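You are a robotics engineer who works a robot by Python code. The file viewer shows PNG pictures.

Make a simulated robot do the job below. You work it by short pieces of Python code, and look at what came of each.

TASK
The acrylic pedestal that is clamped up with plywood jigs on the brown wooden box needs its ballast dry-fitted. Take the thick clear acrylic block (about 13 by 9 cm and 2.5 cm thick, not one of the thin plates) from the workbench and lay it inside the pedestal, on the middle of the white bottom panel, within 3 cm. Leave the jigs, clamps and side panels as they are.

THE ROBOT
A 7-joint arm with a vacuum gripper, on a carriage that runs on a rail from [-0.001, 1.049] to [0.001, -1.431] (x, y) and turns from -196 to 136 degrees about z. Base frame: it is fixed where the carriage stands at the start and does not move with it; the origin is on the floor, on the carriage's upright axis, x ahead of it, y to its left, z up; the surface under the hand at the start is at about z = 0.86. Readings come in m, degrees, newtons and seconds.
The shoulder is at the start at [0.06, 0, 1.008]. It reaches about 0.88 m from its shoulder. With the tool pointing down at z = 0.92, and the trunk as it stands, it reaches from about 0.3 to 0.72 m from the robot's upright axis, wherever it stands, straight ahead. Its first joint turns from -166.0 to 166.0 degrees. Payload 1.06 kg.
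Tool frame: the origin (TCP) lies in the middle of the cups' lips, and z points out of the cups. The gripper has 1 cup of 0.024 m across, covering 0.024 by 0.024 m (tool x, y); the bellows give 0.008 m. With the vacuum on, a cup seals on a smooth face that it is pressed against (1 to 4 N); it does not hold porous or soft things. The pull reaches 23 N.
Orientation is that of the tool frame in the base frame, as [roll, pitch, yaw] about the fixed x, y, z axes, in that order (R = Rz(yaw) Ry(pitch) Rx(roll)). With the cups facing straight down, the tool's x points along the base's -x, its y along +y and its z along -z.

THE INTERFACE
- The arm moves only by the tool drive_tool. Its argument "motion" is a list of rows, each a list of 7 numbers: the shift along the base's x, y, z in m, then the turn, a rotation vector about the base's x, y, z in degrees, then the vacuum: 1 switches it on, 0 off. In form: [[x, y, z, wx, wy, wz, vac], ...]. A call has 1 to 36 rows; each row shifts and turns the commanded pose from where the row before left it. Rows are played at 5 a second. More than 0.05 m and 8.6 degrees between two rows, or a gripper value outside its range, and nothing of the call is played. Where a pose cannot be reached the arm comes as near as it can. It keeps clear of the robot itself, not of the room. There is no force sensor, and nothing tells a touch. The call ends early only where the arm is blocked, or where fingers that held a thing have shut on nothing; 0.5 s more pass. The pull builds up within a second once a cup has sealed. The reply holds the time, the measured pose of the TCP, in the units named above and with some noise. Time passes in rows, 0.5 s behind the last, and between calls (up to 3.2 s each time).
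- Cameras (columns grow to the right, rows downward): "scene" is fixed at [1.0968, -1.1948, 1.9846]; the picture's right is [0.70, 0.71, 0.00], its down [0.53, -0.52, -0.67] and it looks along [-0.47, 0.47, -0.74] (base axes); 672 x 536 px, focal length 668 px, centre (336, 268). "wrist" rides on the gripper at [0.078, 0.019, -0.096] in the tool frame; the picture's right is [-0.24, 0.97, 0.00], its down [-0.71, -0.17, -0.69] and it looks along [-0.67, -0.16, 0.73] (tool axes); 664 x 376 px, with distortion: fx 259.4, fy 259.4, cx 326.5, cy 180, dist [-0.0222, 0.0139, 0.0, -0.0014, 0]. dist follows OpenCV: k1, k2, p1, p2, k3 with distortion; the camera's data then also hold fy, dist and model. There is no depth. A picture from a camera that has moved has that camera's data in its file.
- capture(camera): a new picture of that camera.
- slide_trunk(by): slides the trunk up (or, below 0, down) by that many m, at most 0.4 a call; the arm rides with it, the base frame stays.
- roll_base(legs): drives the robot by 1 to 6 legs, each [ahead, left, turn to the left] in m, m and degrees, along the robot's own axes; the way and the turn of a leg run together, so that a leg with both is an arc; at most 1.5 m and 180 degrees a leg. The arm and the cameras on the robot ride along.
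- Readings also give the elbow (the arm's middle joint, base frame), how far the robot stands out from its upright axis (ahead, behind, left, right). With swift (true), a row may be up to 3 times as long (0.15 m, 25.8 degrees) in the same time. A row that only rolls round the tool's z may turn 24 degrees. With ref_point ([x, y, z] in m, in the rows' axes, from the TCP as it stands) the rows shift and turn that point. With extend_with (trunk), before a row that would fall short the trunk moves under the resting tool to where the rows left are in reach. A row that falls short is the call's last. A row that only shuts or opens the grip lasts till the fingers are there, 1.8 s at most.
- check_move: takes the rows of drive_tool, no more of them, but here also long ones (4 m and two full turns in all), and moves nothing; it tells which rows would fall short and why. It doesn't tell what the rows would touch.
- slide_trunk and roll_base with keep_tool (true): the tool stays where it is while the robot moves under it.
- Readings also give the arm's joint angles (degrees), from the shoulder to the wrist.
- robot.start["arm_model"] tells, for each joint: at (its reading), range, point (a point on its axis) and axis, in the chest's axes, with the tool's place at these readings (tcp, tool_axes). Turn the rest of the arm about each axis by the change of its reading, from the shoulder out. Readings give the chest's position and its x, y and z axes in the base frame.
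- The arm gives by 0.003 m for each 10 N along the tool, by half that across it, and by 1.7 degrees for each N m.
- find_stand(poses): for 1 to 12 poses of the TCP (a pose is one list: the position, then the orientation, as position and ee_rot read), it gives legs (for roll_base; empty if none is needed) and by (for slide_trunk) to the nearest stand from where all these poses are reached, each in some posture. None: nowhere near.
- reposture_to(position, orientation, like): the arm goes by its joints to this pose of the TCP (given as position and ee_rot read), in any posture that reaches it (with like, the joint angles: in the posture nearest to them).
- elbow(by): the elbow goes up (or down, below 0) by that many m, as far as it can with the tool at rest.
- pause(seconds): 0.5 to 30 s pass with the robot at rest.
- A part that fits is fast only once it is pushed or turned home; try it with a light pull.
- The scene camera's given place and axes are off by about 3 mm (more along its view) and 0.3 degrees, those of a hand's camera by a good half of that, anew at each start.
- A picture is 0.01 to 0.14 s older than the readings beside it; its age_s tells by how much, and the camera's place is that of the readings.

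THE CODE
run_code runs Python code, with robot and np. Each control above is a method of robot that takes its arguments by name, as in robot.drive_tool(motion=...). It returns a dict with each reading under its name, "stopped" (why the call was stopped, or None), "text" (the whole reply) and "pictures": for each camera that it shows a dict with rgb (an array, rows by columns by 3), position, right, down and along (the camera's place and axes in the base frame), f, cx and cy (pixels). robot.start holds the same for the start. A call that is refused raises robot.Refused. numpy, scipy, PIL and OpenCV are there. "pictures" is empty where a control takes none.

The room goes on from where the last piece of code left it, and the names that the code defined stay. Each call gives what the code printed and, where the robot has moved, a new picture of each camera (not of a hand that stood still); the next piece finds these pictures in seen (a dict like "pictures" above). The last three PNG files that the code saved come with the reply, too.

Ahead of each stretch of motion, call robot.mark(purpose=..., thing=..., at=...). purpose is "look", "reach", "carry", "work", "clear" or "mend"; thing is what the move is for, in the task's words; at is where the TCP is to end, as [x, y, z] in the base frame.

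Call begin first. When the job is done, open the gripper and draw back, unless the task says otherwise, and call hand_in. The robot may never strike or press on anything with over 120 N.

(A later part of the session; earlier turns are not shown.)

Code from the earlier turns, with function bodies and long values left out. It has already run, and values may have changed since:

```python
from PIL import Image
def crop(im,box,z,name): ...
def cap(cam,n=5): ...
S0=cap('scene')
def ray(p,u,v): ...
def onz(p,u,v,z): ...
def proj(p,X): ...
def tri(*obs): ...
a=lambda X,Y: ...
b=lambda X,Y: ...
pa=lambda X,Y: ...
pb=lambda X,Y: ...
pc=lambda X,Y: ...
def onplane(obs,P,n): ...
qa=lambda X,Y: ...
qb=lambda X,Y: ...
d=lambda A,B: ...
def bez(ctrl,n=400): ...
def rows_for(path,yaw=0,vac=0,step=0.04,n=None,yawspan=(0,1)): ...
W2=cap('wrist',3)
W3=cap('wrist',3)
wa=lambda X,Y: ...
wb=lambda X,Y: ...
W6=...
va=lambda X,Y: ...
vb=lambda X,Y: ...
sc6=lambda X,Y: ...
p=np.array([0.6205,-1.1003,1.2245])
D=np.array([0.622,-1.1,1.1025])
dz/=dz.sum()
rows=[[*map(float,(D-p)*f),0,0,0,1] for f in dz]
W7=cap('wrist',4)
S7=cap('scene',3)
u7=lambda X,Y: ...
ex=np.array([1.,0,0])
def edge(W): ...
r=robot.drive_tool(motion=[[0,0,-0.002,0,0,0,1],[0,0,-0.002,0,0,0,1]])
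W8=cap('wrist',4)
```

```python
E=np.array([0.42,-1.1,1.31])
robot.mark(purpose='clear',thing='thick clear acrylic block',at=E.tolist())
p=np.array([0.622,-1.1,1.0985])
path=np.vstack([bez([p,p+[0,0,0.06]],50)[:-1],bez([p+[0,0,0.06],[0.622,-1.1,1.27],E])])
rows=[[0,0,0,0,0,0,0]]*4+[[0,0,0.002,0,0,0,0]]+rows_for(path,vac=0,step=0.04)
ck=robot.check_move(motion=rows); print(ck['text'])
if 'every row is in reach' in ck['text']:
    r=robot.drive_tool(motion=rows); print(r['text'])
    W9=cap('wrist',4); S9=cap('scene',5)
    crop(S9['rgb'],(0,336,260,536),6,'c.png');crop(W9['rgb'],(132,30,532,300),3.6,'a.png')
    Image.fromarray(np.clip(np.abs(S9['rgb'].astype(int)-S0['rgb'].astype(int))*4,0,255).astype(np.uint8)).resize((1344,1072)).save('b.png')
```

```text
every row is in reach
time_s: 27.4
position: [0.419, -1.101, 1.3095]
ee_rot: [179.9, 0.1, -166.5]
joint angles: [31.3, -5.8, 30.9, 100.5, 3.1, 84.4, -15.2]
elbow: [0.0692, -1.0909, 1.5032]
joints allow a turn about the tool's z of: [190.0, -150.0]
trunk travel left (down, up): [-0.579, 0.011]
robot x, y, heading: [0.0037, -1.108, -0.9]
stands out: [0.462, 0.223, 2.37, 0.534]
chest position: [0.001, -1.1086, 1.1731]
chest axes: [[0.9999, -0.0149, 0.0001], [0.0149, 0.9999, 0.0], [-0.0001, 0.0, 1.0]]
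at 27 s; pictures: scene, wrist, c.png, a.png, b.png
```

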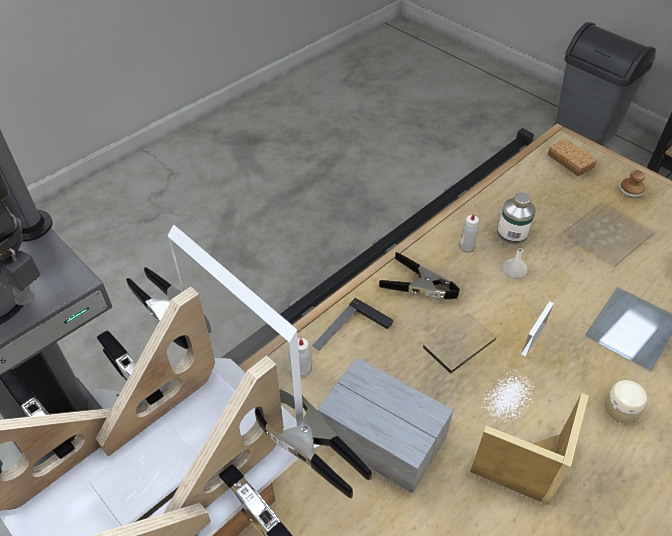

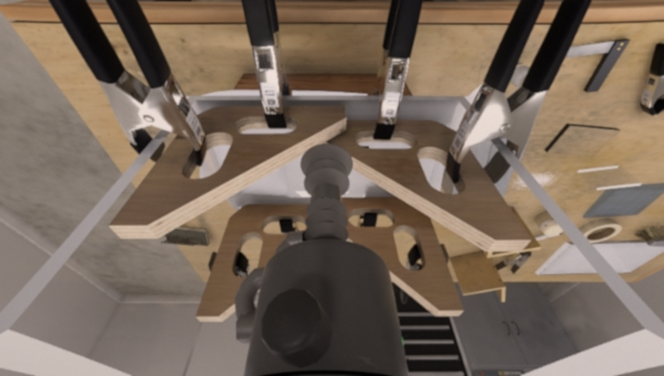

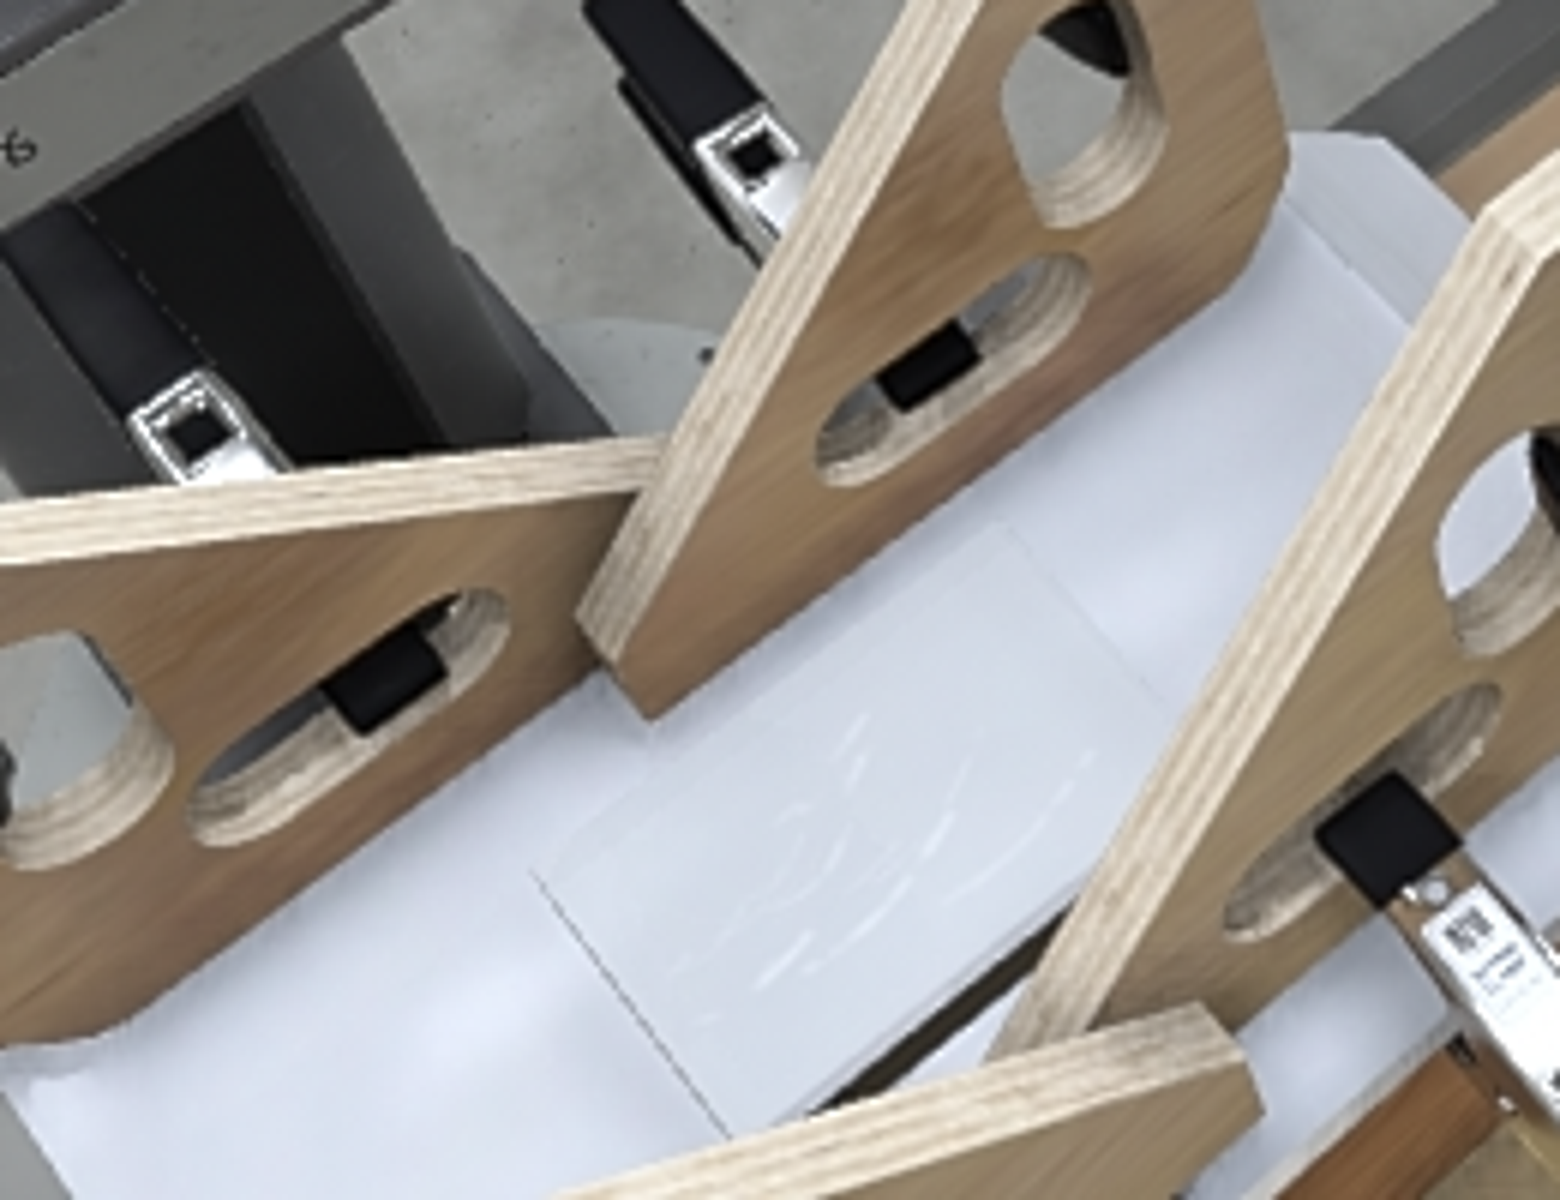

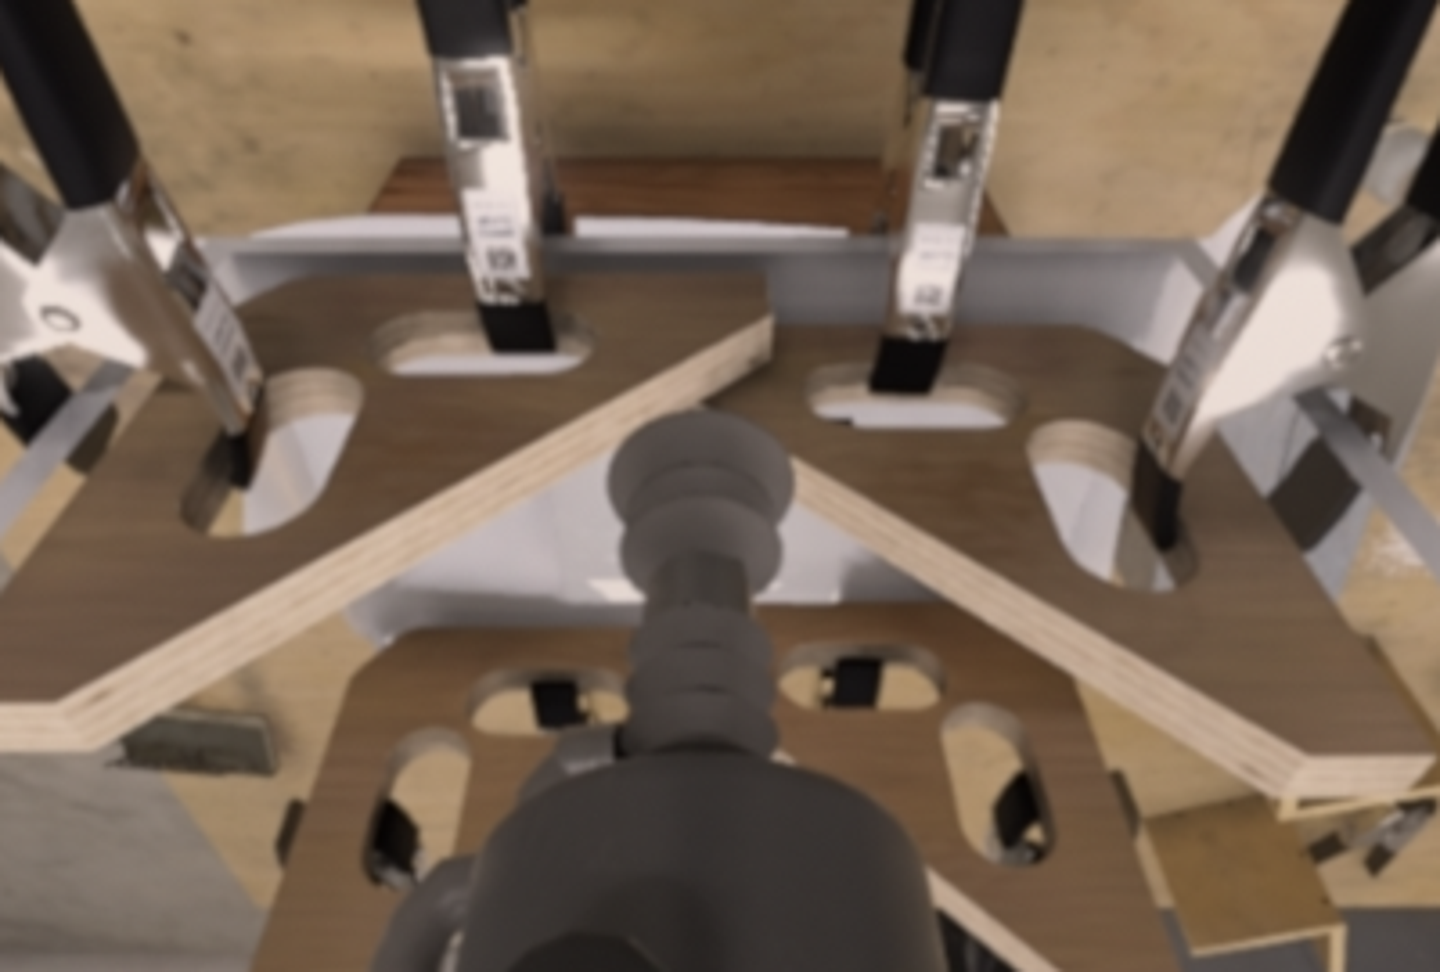

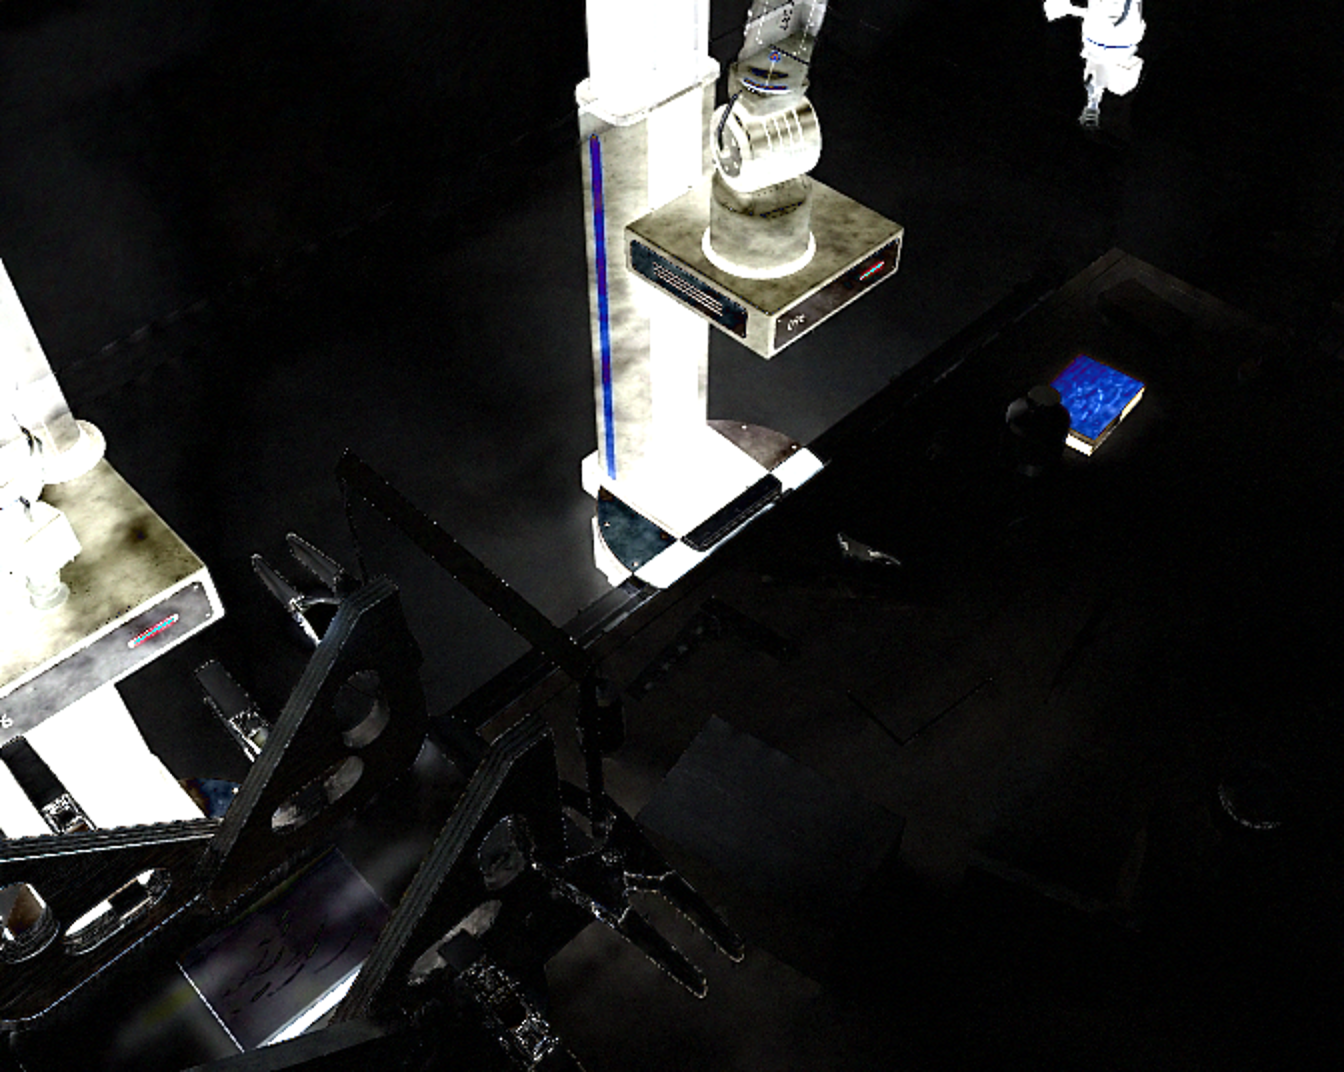

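Request:
hand_in()

```text
Handed in.
```

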